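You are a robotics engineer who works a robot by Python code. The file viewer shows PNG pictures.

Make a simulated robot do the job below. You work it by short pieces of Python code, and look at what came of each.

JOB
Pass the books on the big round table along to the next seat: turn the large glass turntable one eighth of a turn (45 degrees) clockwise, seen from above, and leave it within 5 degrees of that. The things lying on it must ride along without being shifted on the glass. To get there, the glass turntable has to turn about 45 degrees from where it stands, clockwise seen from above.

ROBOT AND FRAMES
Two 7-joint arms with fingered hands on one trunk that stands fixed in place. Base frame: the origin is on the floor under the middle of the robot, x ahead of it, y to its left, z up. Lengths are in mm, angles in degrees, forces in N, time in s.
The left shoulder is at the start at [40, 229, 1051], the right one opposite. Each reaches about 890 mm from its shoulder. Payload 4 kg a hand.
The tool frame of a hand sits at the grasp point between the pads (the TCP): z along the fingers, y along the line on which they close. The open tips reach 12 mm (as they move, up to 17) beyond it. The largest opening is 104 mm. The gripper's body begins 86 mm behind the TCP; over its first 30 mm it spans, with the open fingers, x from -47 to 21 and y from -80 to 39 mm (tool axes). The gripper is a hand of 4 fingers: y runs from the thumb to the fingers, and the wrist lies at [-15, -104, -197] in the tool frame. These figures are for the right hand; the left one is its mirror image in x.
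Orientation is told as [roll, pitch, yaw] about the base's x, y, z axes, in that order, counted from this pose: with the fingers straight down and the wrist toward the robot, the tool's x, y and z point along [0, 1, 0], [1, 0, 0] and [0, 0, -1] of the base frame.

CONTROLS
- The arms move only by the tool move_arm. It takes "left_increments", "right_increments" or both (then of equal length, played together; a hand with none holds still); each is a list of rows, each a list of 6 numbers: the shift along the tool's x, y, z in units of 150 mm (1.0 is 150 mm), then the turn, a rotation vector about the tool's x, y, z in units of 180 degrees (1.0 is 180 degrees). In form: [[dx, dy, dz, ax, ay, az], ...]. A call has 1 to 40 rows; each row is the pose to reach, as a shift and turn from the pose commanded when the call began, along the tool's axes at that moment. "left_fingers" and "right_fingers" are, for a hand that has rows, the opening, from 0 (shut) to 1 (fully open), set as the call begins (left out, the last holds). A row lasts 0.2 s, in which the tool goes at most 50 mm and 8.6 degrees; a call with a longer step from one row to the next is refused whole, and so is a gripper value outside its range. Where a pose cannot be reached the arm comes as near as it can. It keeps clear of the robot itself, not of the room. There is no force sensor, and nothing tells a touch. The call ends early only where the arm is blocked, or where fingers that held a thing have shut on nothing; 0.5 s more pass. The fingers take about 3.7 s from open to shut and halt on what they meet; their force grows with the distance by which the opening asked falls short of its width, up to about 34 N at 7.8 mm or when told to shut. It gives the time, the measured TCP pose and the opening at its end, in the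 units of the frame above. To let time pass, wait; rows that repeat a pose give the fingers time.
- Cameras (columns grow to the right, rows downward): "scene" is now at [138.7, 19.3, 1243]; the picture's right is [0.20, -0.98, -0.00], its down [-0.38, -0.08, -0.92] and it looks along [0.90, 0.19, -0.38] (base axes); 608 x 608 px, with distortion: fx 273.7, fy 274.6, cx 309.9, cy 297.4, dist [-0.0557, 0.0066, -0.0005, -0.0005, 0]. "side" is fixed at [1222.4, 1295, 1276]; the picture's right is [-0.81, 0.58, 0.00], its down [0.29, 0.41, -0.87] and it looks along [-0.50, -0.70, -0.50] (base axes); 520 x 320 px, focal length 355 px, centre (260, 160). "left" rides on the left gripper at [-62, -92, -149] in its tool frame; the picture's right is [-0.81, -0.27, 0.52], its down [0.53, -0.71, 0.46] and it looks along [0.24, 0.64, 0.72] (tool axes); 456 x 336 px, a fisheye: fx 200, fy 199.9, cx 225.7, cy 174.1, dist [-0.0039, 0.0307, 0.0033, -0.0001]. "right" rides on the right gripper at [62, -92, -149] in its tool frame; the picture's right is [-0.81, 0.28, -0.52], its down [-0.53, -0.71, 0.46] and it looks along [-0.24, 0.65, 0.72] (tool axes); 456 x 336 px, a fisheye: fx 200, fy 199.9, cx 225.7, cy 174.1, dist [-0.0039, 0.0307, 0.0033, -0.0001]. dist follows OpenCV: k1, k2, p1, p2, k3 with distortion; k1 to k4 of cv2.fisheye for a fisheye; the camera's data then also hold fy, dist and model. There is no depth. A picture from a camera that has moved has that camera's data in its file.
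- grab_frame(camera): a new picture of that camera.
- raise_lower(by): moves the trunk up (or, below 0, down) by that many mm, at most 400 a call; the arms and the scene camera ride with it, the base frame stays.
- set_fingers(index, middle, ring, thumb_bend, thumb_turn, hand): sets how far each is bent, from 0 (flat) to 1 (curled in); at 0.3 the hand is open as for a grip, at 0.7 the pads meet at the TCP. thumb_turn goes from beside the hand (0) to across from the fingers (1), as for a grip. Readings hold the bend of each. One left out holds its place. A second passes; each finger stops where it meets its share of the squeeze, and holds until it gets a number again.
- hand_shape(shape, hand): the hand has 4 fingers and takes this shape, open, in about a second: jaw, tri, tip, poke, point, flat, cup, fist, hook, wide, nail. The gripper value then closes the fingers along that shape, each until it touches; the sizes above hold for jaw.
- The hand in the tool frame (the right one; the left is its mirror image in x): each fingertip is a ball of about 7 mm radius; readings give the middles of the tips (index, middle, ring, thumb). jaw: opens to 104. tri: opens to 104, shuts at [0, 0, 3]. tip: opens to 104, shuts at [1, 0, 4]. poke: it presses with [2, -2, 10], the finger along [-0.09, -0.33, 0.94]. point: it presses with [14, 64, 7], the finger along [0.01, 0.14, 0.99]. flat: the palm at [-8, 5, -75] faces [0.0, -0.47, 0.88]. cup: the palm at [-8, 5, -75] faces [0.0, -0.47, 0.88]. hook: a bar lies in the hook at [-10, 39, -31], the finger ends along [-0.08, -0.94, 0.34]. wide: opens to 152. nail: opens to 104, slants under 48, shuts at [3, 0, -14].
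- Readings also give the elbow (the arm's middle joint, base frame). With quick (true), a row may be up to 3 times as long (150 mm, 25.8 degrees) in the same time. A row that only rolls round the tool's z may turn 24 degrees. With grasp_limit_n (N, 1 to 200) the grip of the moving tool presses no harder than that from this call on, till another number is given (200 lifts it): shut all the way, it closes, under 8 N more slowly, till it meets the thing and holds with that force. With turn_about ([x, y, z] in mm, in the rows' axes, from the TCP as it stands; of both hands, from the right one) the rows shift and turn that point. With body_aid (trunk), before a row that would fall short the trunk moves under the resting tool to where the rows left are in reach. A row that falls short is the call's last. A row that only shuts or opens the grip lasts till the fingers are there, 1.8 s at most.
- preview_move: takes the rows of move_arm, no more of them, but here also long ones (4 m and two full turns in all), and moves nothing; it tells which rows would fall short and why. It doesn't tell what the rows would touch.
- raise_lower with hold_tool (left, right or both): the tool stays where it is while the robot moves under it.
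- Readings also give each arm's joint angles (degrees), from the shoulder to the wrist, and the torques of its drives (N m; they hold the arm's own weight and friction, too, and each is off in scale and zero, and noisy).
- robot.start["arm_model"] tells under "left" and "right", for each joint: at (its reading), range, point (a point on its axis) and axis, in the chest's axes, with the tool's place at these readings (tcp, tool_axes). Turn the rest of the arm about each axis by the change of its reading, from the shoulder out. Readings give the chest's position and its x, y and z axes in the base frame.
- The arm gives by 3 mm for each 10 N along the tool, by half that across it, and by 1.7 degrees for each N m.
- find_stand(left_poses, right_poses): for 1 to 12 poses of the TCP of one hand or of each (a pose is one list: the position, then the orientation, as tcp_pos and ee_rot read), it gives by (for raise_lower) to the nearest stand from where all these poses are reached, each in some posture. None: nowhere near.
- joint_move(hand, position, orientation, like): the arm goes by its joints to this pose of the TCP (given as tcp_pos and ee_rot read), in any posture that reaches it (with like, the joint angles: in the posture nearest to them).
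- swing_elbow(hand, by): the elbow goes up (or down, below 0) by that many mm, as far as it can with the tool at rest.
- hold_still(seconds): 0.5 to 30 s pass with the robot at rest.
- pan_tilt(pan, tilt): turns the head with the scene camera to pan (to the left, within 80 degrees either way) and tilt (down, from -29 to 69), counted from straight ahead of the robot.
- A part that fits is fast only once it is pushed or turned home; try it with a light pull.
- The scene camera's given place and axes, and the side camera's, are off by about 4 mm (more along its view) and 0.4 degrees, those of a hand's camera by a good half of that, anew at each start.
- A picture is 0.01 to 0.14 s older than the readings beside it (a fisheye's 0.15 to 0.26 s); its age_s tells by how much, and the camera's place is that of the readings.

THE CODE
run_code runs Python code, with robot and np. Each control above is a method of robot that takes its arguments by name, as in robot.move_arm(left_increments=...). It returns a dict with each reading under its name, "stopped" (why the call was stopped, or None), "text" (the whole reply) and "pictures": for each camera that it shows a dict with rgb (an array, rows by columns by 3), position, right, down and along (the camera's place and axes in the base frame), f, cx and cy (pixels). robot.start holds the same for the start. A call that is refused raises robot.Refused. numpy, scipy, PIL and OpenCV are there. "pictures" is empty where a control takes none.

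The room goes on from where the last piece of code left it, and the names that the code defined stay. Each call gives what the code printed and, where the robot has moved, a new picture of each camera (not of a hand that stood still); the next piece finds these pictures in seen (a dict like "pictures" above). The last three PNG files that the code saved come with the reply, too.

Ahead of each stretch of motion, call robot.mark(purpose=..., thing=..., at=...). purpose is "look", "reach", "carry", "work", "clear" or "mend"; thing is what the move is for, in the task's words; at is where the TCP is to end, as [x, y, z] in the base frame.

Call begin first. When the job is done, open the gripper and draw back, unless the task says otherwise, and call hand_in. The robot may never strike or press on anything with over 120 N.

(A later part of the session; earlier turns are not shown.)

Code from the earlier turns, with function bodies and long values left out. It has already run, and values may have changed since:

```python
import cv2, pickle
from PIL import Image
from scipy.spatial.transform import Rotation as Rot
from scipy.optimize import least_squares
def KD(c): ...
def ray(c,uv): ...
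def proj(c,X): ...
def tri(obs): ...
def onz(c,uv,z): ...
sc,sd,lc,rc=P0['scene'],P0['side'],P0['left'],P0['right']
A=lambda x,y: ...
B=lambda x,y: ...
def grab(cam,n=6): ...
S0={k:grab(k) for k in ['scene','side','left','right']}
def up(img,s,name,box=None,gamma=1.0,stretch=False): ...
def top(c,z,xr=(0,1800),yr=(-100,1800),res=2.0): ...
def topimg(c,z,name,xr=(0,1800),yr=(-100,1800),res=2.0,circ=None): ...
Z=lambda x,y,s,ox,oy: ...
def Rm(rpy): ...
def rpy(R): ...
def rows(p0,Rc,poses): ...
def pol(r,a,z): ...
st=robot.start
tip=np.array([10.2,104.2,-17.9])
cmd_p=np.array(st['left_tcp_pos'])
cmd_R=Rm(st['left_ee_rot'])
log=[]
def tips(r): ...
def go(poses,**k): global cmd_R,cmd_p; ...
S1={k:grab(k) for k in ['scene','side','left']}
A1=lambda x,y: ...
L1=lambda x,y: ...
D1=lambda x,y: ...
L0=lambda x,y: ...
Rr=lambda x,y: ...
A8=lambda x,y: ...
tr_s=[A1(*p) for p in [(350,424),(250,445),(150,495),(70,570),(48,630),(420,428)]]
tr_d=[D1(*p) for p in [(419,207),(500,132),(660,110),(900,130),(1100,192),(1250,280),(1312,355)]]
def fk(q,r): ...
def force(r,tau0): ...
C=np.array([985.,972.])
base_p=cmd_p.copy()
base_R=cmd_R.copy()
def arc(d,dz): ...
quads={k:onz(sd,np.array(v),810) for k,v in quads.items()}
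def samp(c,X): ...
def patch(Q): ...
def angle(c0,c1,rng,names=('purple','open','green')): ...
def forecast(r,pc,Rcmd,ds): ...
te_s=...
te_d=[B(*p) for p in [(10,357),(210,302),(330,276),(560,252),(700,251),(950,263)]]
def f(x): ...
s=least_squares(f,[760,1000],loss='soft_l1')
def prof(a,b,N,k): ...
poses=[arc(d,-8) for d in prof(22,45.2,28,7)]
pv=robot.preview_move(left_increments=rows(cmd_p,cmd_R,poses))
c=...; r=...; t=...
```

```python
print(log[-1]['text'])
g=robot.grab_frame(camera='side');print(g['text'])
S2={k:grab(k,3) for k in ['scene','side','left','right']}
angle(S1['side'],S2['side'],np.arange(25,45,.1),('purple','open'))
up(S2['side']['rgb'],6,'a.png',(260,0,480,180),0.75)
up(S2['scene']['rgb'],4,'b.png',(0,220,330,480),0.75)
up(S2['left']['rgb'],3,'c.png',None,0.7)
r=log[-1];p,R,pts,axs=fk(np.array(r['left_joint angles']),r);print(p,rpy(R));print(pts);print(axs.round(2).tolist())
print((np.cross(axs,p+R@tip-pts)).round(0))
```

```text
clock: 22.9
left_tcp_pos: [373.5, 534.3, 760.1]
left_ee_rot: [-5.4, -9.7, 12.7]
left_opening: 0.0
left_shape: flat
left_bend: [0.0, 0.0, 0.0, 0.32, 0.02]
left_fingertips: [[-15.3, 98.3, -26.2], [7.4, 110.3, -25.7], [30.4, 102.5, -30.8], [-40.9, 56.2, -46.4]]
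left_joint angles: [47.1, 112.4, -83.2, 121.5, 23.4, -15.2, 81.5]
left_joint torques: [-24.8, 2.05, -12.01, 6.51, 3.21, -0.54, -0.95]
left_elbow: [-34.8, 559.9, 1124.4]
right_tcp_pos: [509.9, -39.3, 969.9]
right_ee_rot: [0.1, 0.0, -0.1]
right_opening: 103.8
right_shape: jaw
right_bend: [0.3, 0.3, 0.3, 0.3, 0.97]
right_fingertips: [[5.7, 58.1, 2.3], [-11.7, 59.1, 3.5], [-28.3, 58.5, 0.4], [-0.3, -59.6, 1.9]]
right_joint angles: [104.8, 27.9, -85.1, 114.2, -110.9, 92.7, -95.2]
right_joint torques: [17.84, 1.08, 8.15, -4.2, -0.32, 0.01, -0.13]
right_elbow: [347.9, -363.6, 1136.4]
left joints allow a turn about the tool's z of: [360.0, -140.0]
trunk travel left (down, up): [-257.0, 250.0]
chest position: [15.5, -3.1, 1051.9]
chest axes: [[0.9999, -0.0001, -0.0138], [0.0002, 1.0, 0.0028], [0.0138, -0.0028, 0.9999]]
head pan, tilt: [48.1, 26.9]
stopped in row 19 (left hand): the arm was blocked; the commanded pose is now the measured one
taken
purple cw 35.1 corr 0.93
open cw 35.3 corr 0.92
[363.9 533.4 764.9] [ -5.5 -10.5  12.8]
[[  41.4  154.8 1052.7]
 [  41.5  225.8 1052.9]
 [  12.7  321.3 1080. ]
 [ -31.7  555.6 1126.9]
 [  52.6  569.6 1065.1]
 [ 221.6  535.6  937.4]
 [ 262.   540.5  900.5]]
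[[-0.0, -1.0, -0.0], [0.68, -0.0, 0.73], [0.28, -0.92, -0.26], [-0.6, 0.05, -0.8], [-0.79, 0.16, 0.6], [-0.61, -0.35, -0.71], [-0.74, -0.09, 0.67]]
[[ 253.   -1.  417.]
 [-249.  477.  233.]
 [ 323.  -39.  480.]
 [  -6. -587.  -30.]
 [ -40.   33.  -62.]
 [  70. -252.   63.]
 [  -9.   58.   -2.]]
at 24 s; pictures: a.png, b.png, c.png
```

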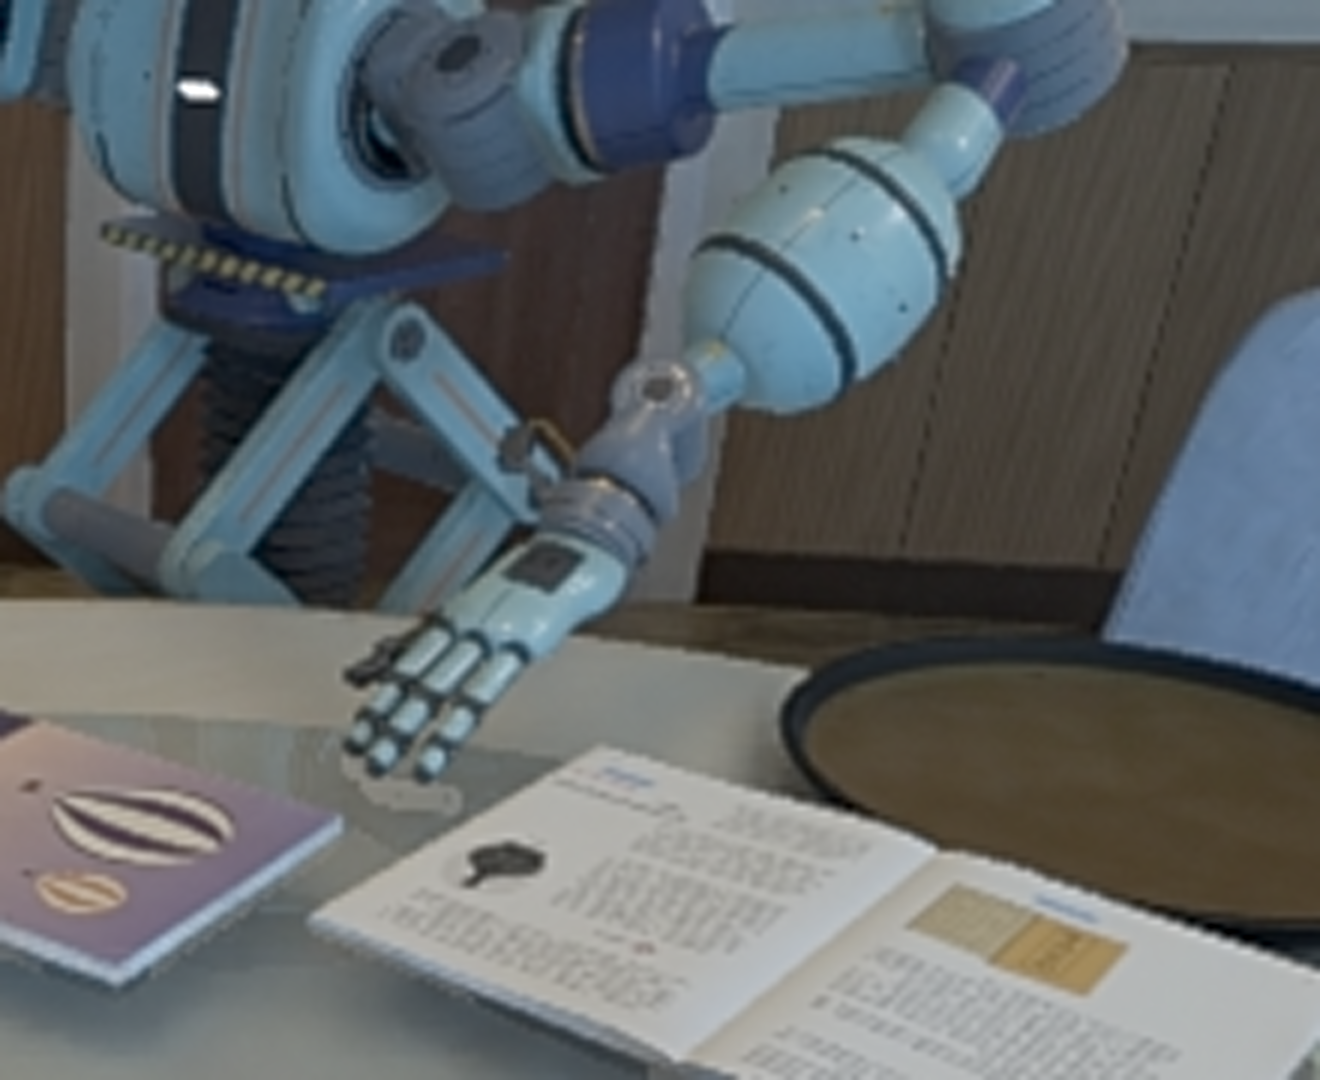

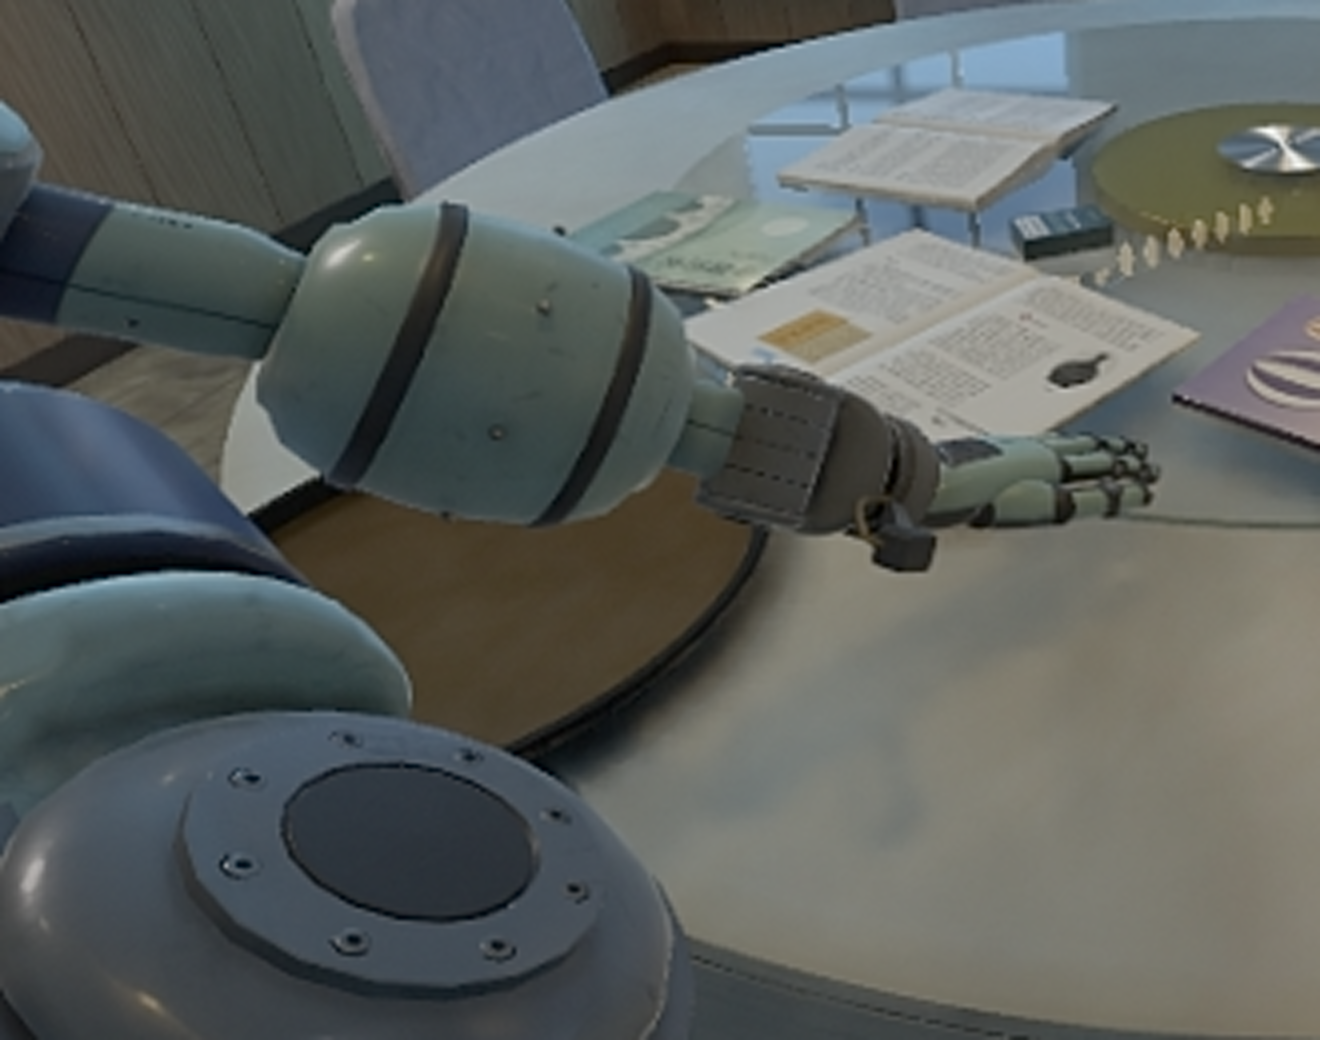

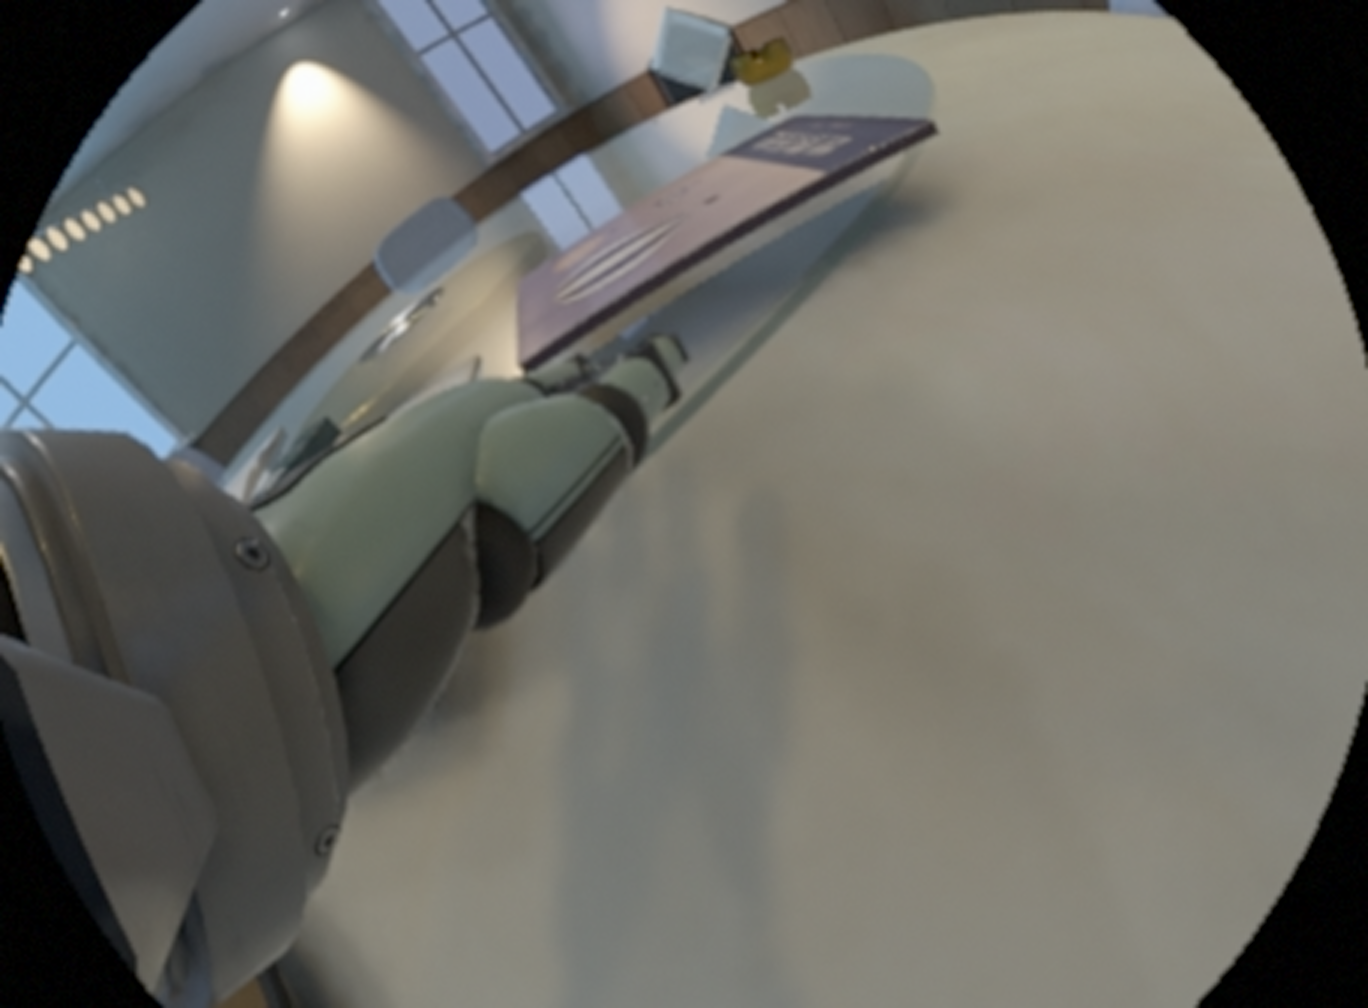

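```python
import re,ast
def pose_from_cam(c):
    Tc=Rm(st['left_ee_rot']).T@np.array([lc['right'],lc['down'],lc['along']]).T
    tc=Rm(st['left_ee_rot']).T@(lc['position']-np.array(st['left_tcp_pos']))
    R=np.array([c['right'],c['down'],c['along']]).T@Tc.T
    return c['position']-R@tc,R
pm,Rmz=pose_from_cam(grab('left',1));print('now',pm,rpy(Rmz));print(g.keys())
def pvt(row):
    t=robot.preview_move(left_increments=[row])['text']
    return np.array(ast.literal_eval(re.search(r'\(base frame\): (\[\[.*\]\])',t).group(1)))
T0=pvt([0]*6);print(T0)
ax=[]
for i in range(3):
    a=[0]*6;a[i]=1.;b=[0]*6;b[i]=-1.
    try: ax.append((pvt(a)-pvt(b)).mean(0)/300)
    except Exception as e: print(i,e)
U,_,Vt=np.linalg.svd(np.array(ax).T);Rcm=U@Vt;print('cmd rot',rpy(Rcm))
As=[];bs=[]
for i in range(3):
    for sg in (1,-1):
        a=[0]*6;a[3+i]=sg*.25
        try:T=pvt(a)
        except Exception as e: print(e);continue
        Q=Rcm@Rot.from_rotvec(np.array(a[3:])*np.pi).as_matrix()@Rcm.T
        for j in range(4): As.append(np.eye(3)-Q);bs.append(T[j]-Q@T0[j])
pcm=np.linalg.lstsq(np.vstack(As),np.concatenate(bs),rcond=None)[0];print('cmd pos',pcm,'tips tool',(T0-pcm)@Rcm)
print('tips now',pm+((T0-pcm)@Rcm)@Rmz.T)
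print(S2['scene']['position'],S1['scene']['position'])
```

```text
now [373.  540.6 765.9] [ -4.7 -10.5  13.3]
dict_keys(['stopped', 'text', 'taken', 'pictures'])
[[459. 541. 782.]
 [469. 566. 782.]
 [455. 587. 782.]
 [424. 508. 805.]]
cmd rot [-4.  -6.9 10.6]
cmd pos [368.6 535.6 748.8] tips tool [[-12.9  93.2 -21.3]
 [  9.9 107.5 -21.2]
 [ 33.   97.7 -24. ]
 [-40.8  55.8 -47.1]]
tips now [[460.8 550.  804.8]
 [469.6 575.4 805.4]
 [454.7 595.7 804.5]
 [425.9 515.4 825.5]]
[ 106.8   66.2 1236.6] [ 108.9   69.  1234.8]
at 24 s; pictures: scene, side
```

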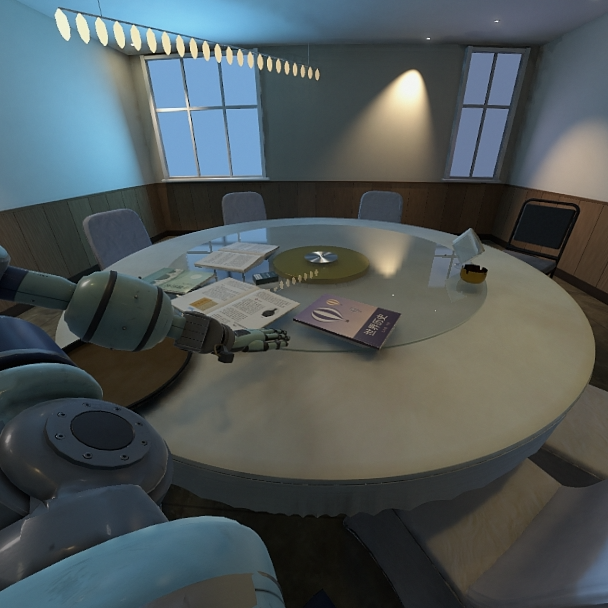

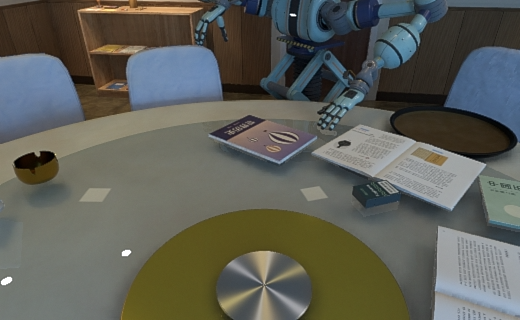

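```python
r=log[-1]
tipc=np.array([10.5,107,-21.])
t0=pcm+Rcm@tipc;a0=np.degrees(np.arctan2(t0[1]-C[1],t0[0]-C[0]))%360;r0=np.linalg.norm(t0[:2]-C);print(t0,a0,r0)
tn=pm+Rmz@tipc;print(tn,np.degrees(np.arctan2(tn[1]-C[1],tn[0]-C[0]))%360,np.linalg.norm(tn[:2]-C))
e0=rpy(Rcm)
for e1 in ([-4,-7,.6],[-4,-7,10.6],[-2,-3,12],[0,0,12],[-2,-3,20],[0,0,20],[-2,0,28]):
    q=np.array(r['left_joint angles']);p,R,pts,axs=fk(q,r);off=p-np.array(r['left_tcp_pos']);print(e1)
    for s in np.linspace(0,1,21):
        Rt=Rm(e0+(np.array(e1)-e0)*s);pt=pol(r0,a0-10.5*s,805)-Rt@tipc+off
        for it in range(8):
            p,R,pts,axs=fk(q,r);J=np.vstack([np.cross(axs,p-pts).T/300,axs.T]);e=np.r_[(pt-p)/300,Rot.from_matrix(Rt@R.T).as_rotvec()]
            q=q+np.degrees(np.linalg.pinv(J)@e)
        if s in (0,.5,1): print('   ',q,pts[3],'smin %.3f'%np.linalg.svd(J)[1][-1])
for rr in log:
    p,R,pts,axs=fk(np.array(rr['left_joint angles']),rr);J=np.vstack([np.cross(axs,p-pts).T/300,axs.T]);print('smin %.3f'%np.linalg.svd(J)[1][-1],p-rr['left_tcp_pos'],rpy(R)-rr['left_ee_rot'])
```

```text
[468.4 566.5 781.7] 218.1297851500805 656.7630899676979
[469.  575.8 805.1] 217.5155170049092 650.5320379558601
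[-4, -7, 0.6]
    [ 32.7 115.2 -70.4 121.3  34.4 -12.7  74.2] [ -15.1  549.4 1160.9] smin 0.165
    [ 25.8 119.8 -73.7 111.6  33.4   7.2  71.4] [ -14.2  539.  1188.6] smin 0.205
    [ 20.6 119.3 -76.8  97.8  29.5  25.4  71.8] [  -2.2  540.3 1189.9] smin 0.270
[-4, -7, 10.6]
    [ 32.7 115.2 -70.4 121.3  34.4 -12.7  74.2] [ -15.1  549.4 1160.9] smin 0.165
    [ 31.9 119.4 -76.2 115.5  33.6  -1.   73.3] [ -28.2  540.  1179.5] smin 0.185
    [ 29.2 121.  -80.  106.9  32.9  10.7  73.3] [ -27.8  536.2 1188.7] smin 0.222
[-2, -3, 12]
    [ 32.7 115.2 -70.4 121.3  34.4 -12.7  74.2] [ -15.1  549.4 1160.9] smin 0.165
    [ 26.5 120.6 -71.7 116.3  36.5  -2.3  73. ] [ -17.1  536.5 1192.9] smin 0.187
    [ 19.1 123.6 -72.7 108.9  36.7   8.3  74.2] [  -4.3  528.3 1214.1] smin 0.223
[0, 0, 12]
    [ 32.7 115.2 -70.4 121.3  34.4 -12.7  74.2] [ -15.1  549.4 1160.9] smin 0.165
    [ 22.1 121.7 -68.4 116.6  38.5  -2.7  72.5] [  -7.2  533.2 1203.6] smin 0.190
    [ 11.3 126.1 -67.7 109.5  39.3   7.9  74.4] [  17.6  520.3 1232.6] smin 0.230
[-2, -3, 20]
    [ 32.7 115.2 -70.4 121.3  34.4 -12.7  74.2] [ -15.1  549.4 1160.9] smin 0.165
    [ 31.1 119.9 -73.2 119.1  36.3  -9.   75.1] [ -26.5  538.6 1183.8] smin 0.181
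    [ 26.  123.2 -73.8 114.6  39.2  -4.2  76.1] [ -22.8  529.7 1204.8] smin 0.191
[0, 0, 20]
    [ 32.7 115.2 -70.4 121.3  34.4 -12.7  74.2] [ -15.1  549.4 1160.9] smin 0.165
    [ 26.6 120.8 -69.6 119.3  38.9  -9.3  74.2] [ -16.9  535.8 1194.6] smin 0.182
    [ 16.9 125.4 -67.6 114.8  43.7  -3.9  75.1] [   1.3  522.2 1226.4] smin 0.192
[-2, 0, 28]
    [ 32.7 115.2 -70.4 121.3  34.4 -12.7  74.2] [ -15.1  549.4 1160.9] smin 0.165
    [ 30.3 119.9 -70.7 121.2  39.1 -14.5  76.7] [ -23.8  538.3 1185.7] smin 0.182
    [ 23.4 123.7 -68.2 118.3  46.9 -14.   77.9] [ -14.6  527.7 1212. ] smin 0.179
smin 0.348 [-12.5   1.7   9.4] [-0.5 -0.6  0. ]
smin 0.345 [-9.8  2.1  9.7] [-0.6 -0.6  0.1]
smin 0.348 [-11.    1.2   9.7] [-0.6 -0.5 -0. ]
smin 0.429 [-10.1  -0.    9.8] [-0.4 -0.5  0. ]
smin 0.310 [-10.7  -0.4   5.8] [-0.2 -0.7  0. ]
smin 0.166 [-9.6 -0.9  4.8] [-0.1 -0.8  0.1]
at 24 s; pictures: none, as the robot has not moved
```

```python
cmd_p,cmd_R=pcm.copy(),Rcm.copy()
dl=np.array([2.,4.,13.])
robot.mark(purpose='mend',thing='glass turntable',at=[float(v) for v in cmd_p+dl])
r=go([(cmd_p+dl*s,cmd_R) for s in (.15,.4,.65,.88,1)])
c=grab('side',3);angle(S1['side'],c,np.arange(30,42,.1),('purple','open'));print(pvt([0]*6))
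```

```text
stopped None clock 25.0
cmd [370.6 539.6 761.8] [-4.  -6.9 10.6] meas [372.0, 545.0, 770.9] [-3.1, -9.7, 11.3]
tips [[457.7, 551.1, 804.6], [467.0, 576.3, 804.9], [451.7, 595.5, 804.8], [425.5, 516.6, 828.4]]
[[-11.8, 89.7, -18.2], [11.2, 103.6, -17.4], [32.9, 92.5, -20.4], [-40.9, 55.9, -46.6]] [0.06, 0.02, 0.04, 0.71, 0.0]
q [43.3, 113.9, -79.0, 121.0, 27.6, -14.3, 76.7] tau [-14.54, 1.9, -13.18, 7.01, 1.8, -0.36, -0.22] elbow [-33.1, 557.5, 1137.6] chest [12.9, -1.8, 1052.7]
purple cw 35.2 corr 0.93
open cw 35.3 corr 0.92
[[458. 545. 791.]
 [468. 570. 790.]
 [453. 590. 791.]
 [426. 512. 818.]]
at 25 s; pictures: scene, left, side
```

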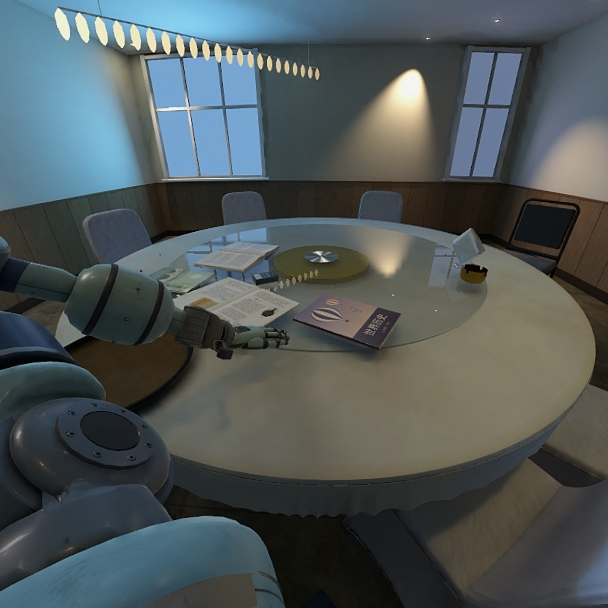

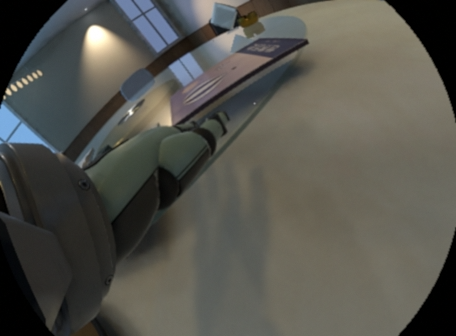

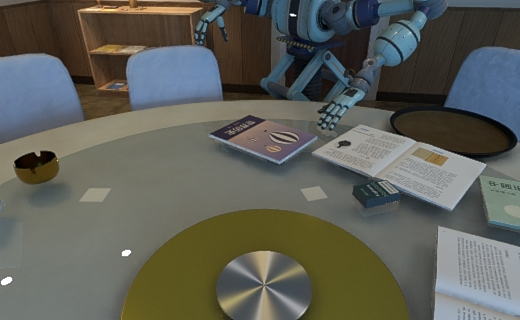

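```python
base_p=cmd_p.copy();base_R=cmd_R.copy()
ds=prof(0,10.3,22,6)
poses=[arc(d,min(5,1.5*(i+1))) for i,d in enumerate(ds)]
pv=robot.preview_move(left_increments=rows(cmd_p,cmd_R,poses));print(pv['text'])
if 'every row is in reach' in pv['text']:
    robot.mark(purpose='work',thing='glass turntable',at=[float(v) for v in poses[-1][0]])
    r=go(poses)
    c=grab('side',3);angle(S1['side'],c,np.arange(33,55,.1),('purple','open'))
    print(pvt([0]*6))
```

```text
every row is in reach
left fingertips at the last pose, as now bent (base frame): [[391.0, 646.0, 796.0], [405.0, 669.0, 795.0], [393.0, 691.0, 796.0], [353.0, 619.0, 823.0]]
stopped None clock 29.9
cmd [303.2 656.4 766.8] [-4.  -6.9  0.3] meas [303.0, 656.8, 771.3] [-3.7, -8.3, 0.1]
tips [[394.4, 647.4, 810.6], [405.3, 669.7, 804.5], [395.3, 690.9, 806.6], [351.3, 619.1, 828.0]]
[[-11.2, 96.1, -25.0], [11.5, 106.0, -18.9], [32.5, 96.5, -23.7], [-40.9, 55.9, -46.6]] [0.0, 0.0, 0.0, 0.71, 0.0]
q [21.1, 118.6, -77.4, 97.2, 33.4, 26.2, 67.1] tau [1.32, 14.32, 4.17, -2.9, 0.02, -0.15, 0.17] elbow [-5.8, 546.6, 1184.2] chest [13.4, -0.6, 1052.2]
purple cw 45.0 corr 0.89
open cw 45.2 corr 0.91
[[396. 647. 804.]
 [406. 670. 798.]
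 [397. 691. 800.]
 [353. 619. 823.]]
at 30 s; pictures: scene, left, side
```

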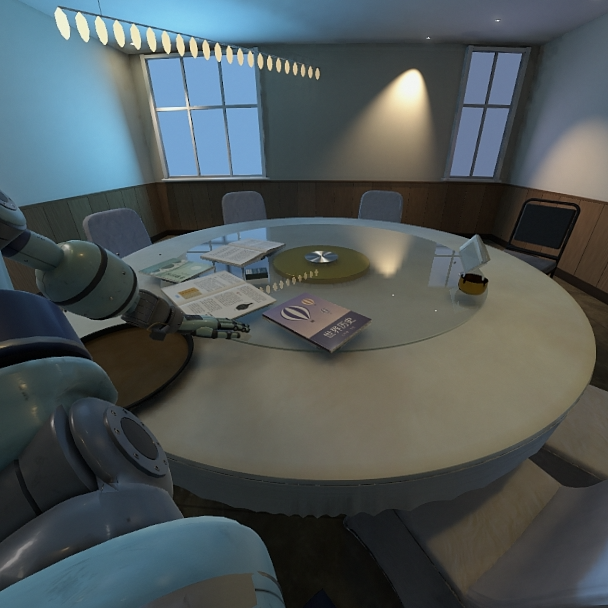

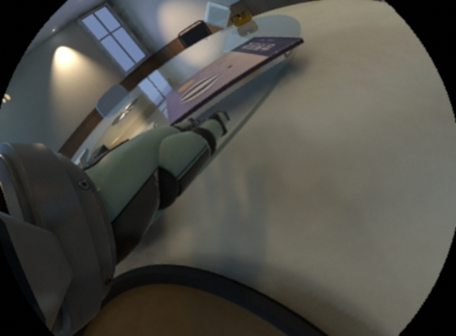

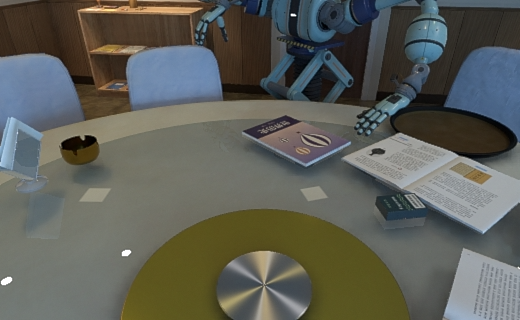

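```python
zs=[3,10,22,40,64,92,118,138,152,158,160]
poses=[(cmd_p+np.array([-40*(max(0,z-30)/130)**1.5,0,z]),cmd_R) for z in zs]
pv=robot.preview_move(left_increments=rows(cmd_p,cmd_R,poses));print(pv['text'])
if 'every row is in reach' in pv['text']:
    robot.mark(purpose='clear',thing='glass turntable',at=[float(v) for v in poses[-1][0]])
    r=go(poses,left_fingers=1.0)
S3={k:grab(k,5) for k in ['scene','side']}
angle(S1['side'],S3['side'],np.arange(38,52,.1),('purple','open'))
angle(S1['scene'],S3['scene'],np.arange(38,52,.1),('green','open2'))
angle(S0['scene'],S3['scene'],np.arange(38,52,.1),('purple','open'))
# small things: predicted place after a 45 degree ride
c3=np.r_[C,0];im=cv2.resize((255*(S3['scene']['rgb']/255)**.75).astype(np.uint8),None,fx=3,fy=3,interpolation=cv2.INTER_CUBIC)
im2=cv2.resize((255*(S3['side']['rgb']/255)**.8).astype(np.uint8),None,fx=3,fy=3,interpolation=cv2.INTER_CUBIC)
pts=[onz(S1['scene'],A1(1110,251),800),onz(S1['scene'],A1(1058,224),802),onz(S1['scene'],A1(797,362),799),onz(S1['scene'],A1(763,354),799)]+[p for Q in quads.values() for p in Q]
for X in pts:
    Y=c3+Rot.from_euler('z',-45.1,degrees=True).apply(X-c3)
    for I,k in ((im,'scene'),(im2,'side')):
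        u=(proj(S3[k],Y)+.5)*3;cv2.circle(I,(int(u[0]),int(u[1])),3,(255,0,0),-1)
for I,us in ((im,tr_s),(im2,tr_d)):
    for u in us: u=(u+.5)*3;cv2.circle(I,(int(u[0]),int(u[1])),3,(0,255,0),-1)
Image.fromarray(im[560:1300,150:1650]).save('a.png');Image.fromarray(im2).save('b.png')
angle(S1['side'],grab('side',3),np.arange(42,48,.1),('purple','open'))
```

```text
every row is in reach
left fingertips at the last pose, as now bent (base frame): [[356.0, 647.0, 964.0], [366.0, 670.0, 958.0], [357.0, 691.0, 960.0], [313.0, 619.0, 983.0]]
stopped None clock 32.8
cmd [263.2 656.4 926.8] [-4.  -6.9  0.3] meas [262.8, 656.5, 926.8] [-3.8, -6.9, 0.0]
tips [[355.1, 647.0, 963.8], [366.2, 667.8, 959.5], [356.0, 690.5, 959.7], [312.4, 618.8, 982.4]]
[[-11.2, 96.1, -25.0], [10.0, 106.6, -20.7], [32.5, 96.5, -23.7], [-40.9, 55.9, -46.6]] [0.0, 0.01, 0.0, 0.71, 0.0]
q [15.2, 141.2, -74.4, 101.3, 30.4, 41.9, 80.5] tau [0.67, 14.62, 4.09, -5.24, 0.36, 0.46, 0.06] elbow [-15.9, 467.7, 1296.5] chest [13.6, 0.2, 1052.4]
purple cw 45.0 corr 0.89
open cw 45.2 corr 0.90
green cw 51.7 corr 0.38
open2 cw 45.7 corr 0.68
purple cw 46.3 corr 0.82
open cw 45.0 corr 0.34
purple cw 45.0 corr 0.89
open cw 45.2 corr 0.90
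at 33 s; pictures: scene, left, side, a.png, b.png
```

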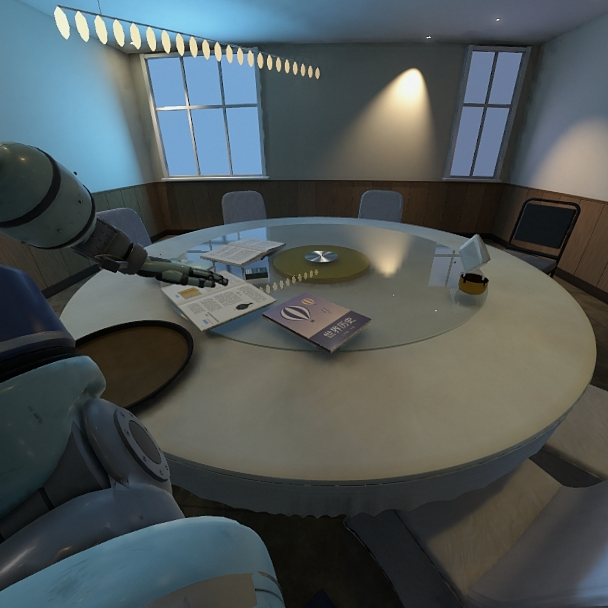

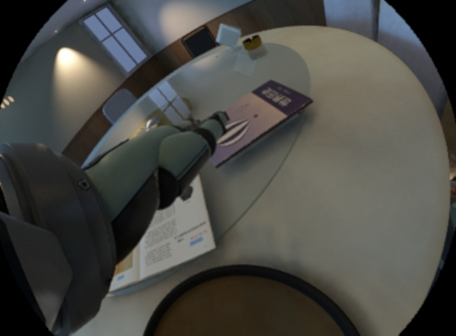

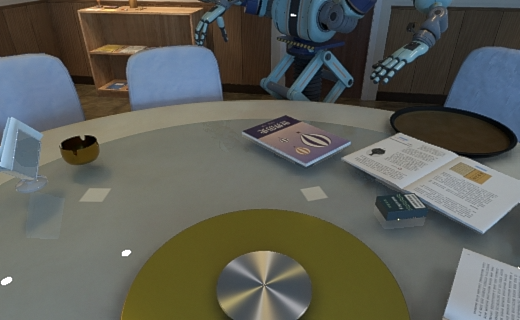

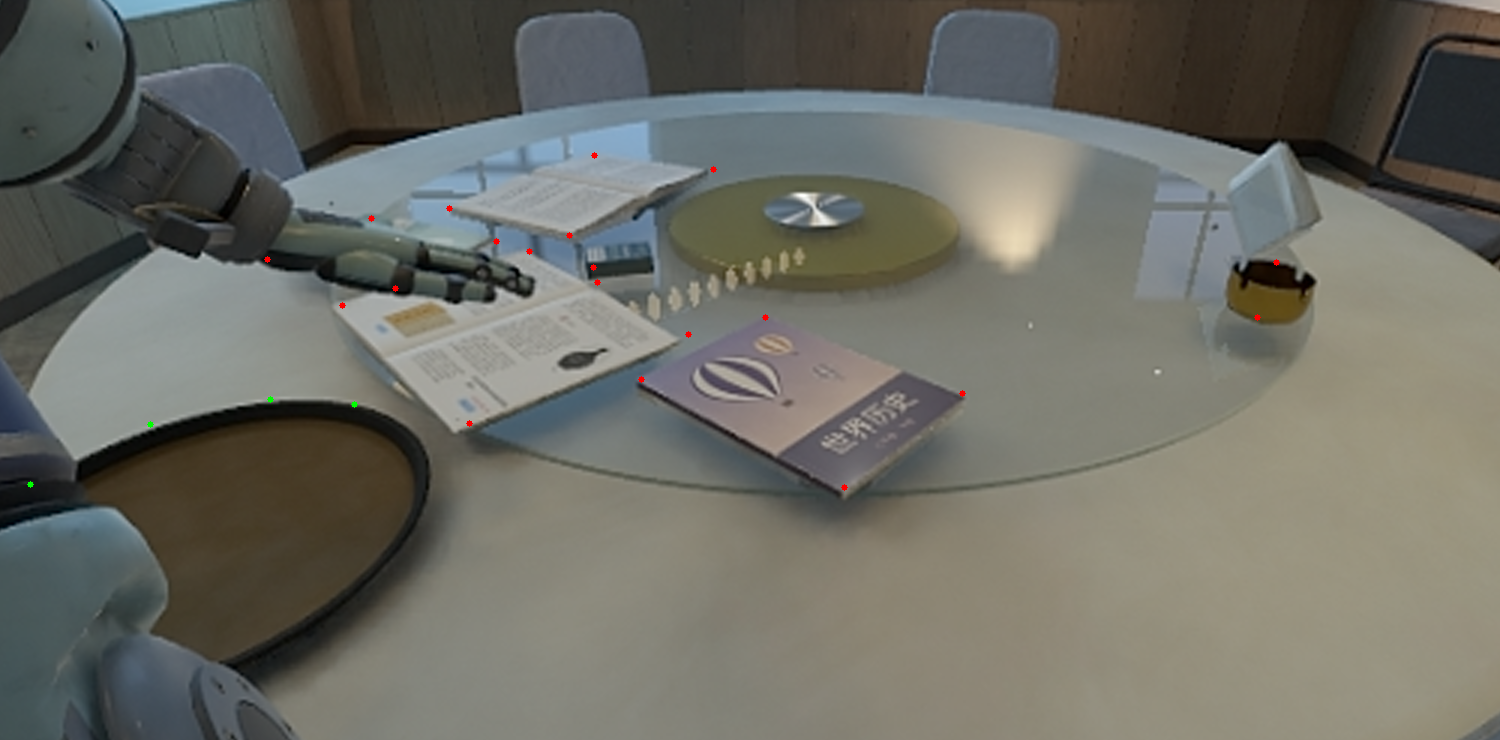

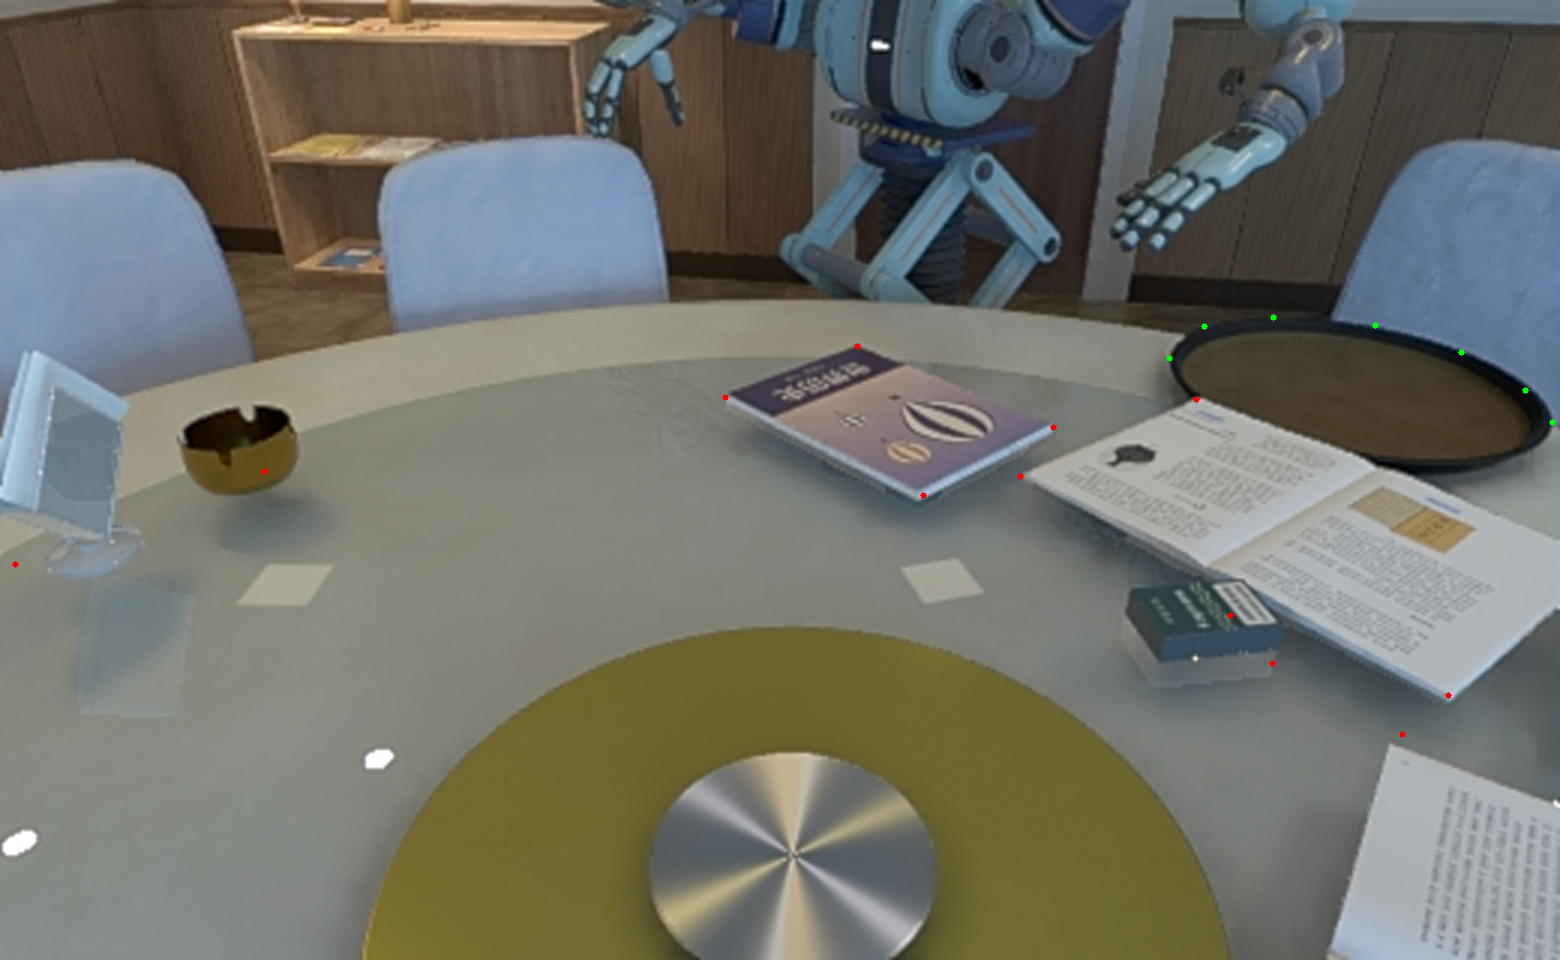

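```python
angle(S1['scene'],log[-2]['pictures']['scene'],np.arange(38,52,.1),('green','open2'))
E=lambda x,y:Z(x+150,y+560,3,0,0);F=lambda x,y:Z(x,y,3,0,0)
for n,a,b,u0 in [('sign top',E(1283,142),F(31,352),A1(1071,150)),('ashtray rim centre',E(1271,274),F(238,427),A1(1111,222))]:
    X,e=tri([(S3['scene'],a),(S3['side'],b)]);Y=c3+Rot.from_euler('z',45.1,degrees=True).apply(X-c3)
    print(n,X,e,'back-turned pixel error',proj(S1['scene'],Y)-u0)
```

```text
Traceback (most recent call last):
  File "code22", line 2, in <module>
    angle(S1['scene'],log[-2]['pictures']['scene'],np.arange(38,52,.1),('green','open2'))
                      ~~~~~~~~~~~~~~~~~~~^^^^^^^^^
KeyError: 'scene'
at 33 s; pictures: none, as the robot has not moved
```

```python
for n,u1,u2 in [('green inner',A1(640,367),Z(857,211,4,0,220)),('green left',A1(432,397),Z(655,191,4,0,220))]:
    X1=onz(S1['scene'],u1,809);X2=onz(S2['scene'],u2,809)
    print(n,[ (round(np.linalg.norm(X[:2]-C)),round(np.degrees(np.arctan2(X[1]-C[1],X[0]-C[0]))%360,1)) for X in (X1,X2)])
X=onz(S3['scene'],Z(493+150,243+560,3,0,0),809);print('green inner now',np.linalg.norm(X[:2]-C),np.degrees(np.arctan2(X[1]-C[1],X[0]-C[0]))%360)
E=lambda x,y:Z(x+150,y+560,3,0,0);F=lambda x,y:Z(x,y,3,0,0)
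for n,a,b,u0 in [('sign top',E(1283,142),F(31,352),A1(1071,150)),('ashtray rim centre',E(1271,274),F(238,427),A1(1111,222))]:
    X,e=tri([(S3['scene'],a),(S3['side'],b)]);Y=c3+Rot.from_euler('z',45.1,degrees=True).apply(X-c3)
    print(n,X,e,'back-turned pixel error',proj(S1['scene'],Y)-u0)
```

```text
green inner [(489, np.float64(198.9)), (497, np.float64(161.0))]
green left [(707, np.float64(183.8)), (721, np.float64(148.1))]
green inner now 493.98645131361246 154.76376504074742
sign top [1249.7  398.3  974.8] [array([-0.6,  0.8]), array([-1.1, -1.3])] back-turned pixel error [1.  0.9]
ashtray rim centre [1126.4  338.3  850.9] [array([-0.4,  0.4]), array([-0.5, -0.5])] back-turned pixel error [0.4 1.3]
at 33 s; pictures: none, as the robot has not moved
```

```python
def topr(c,d):
    xs=np.arange(700,150,-1.);ys=np.arange(1050,550,-1.)
    X,Y=np.meshgrid(xs,ys,indexing='ij');Pq=np.c_[X.ravel(),Y.ravel(),np.full(X.size,807.)]
    u=proj(c,c3+Rot.from_euler('z',-d,degrees=True).apply(Pq-c3)).astype(np.float32)
    im=cv2.remap(c['rgb'].astype(np.float32),u[:,0].reshape(X.shape),u[:,1].reshape(X.shape),cv2.INTER_CUBIC)
    im=(255*(np.clip(im,0,255)/255)**.7).astype(np.uint8);im[::100]=(255,255,0);im[:,::100]=(255,255,0);return im
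Image.fromarray(np.hstack([topr(S1['scene'],0),topr(S2['scene'],35.2),topr(S3['scene'],45.1)])).save('a.png')
```

```text
at 33 s; pictures: a.png
```

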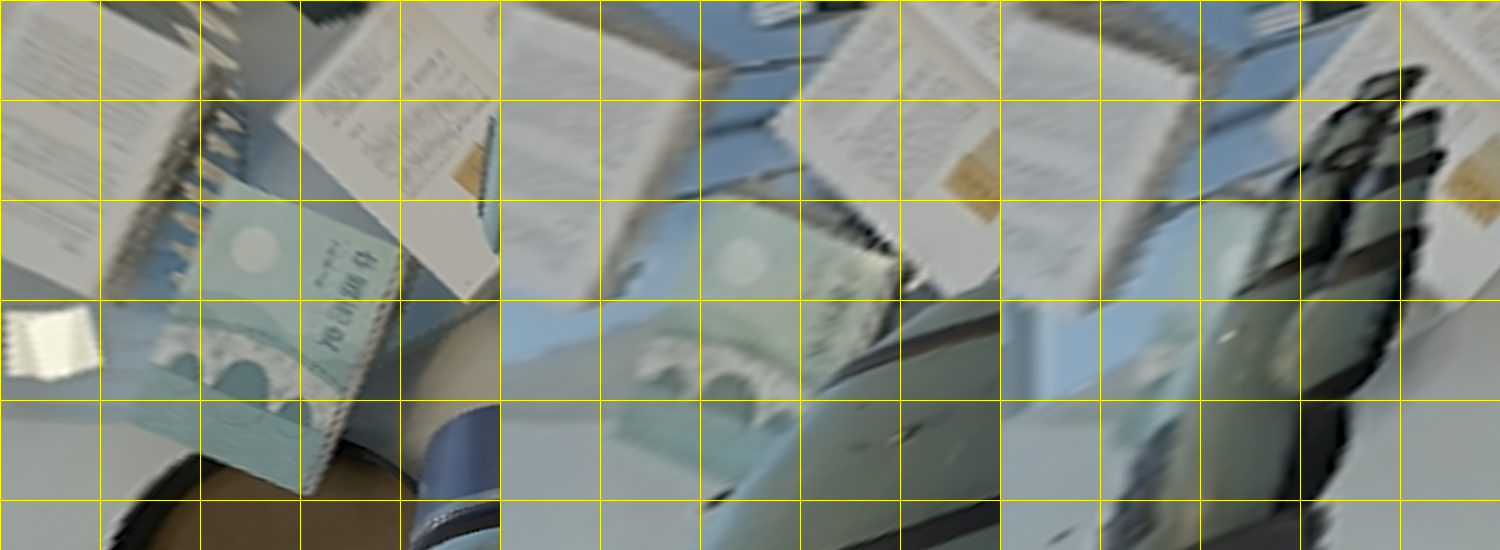

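Request:
hand_in()

```text
Handed in.
```

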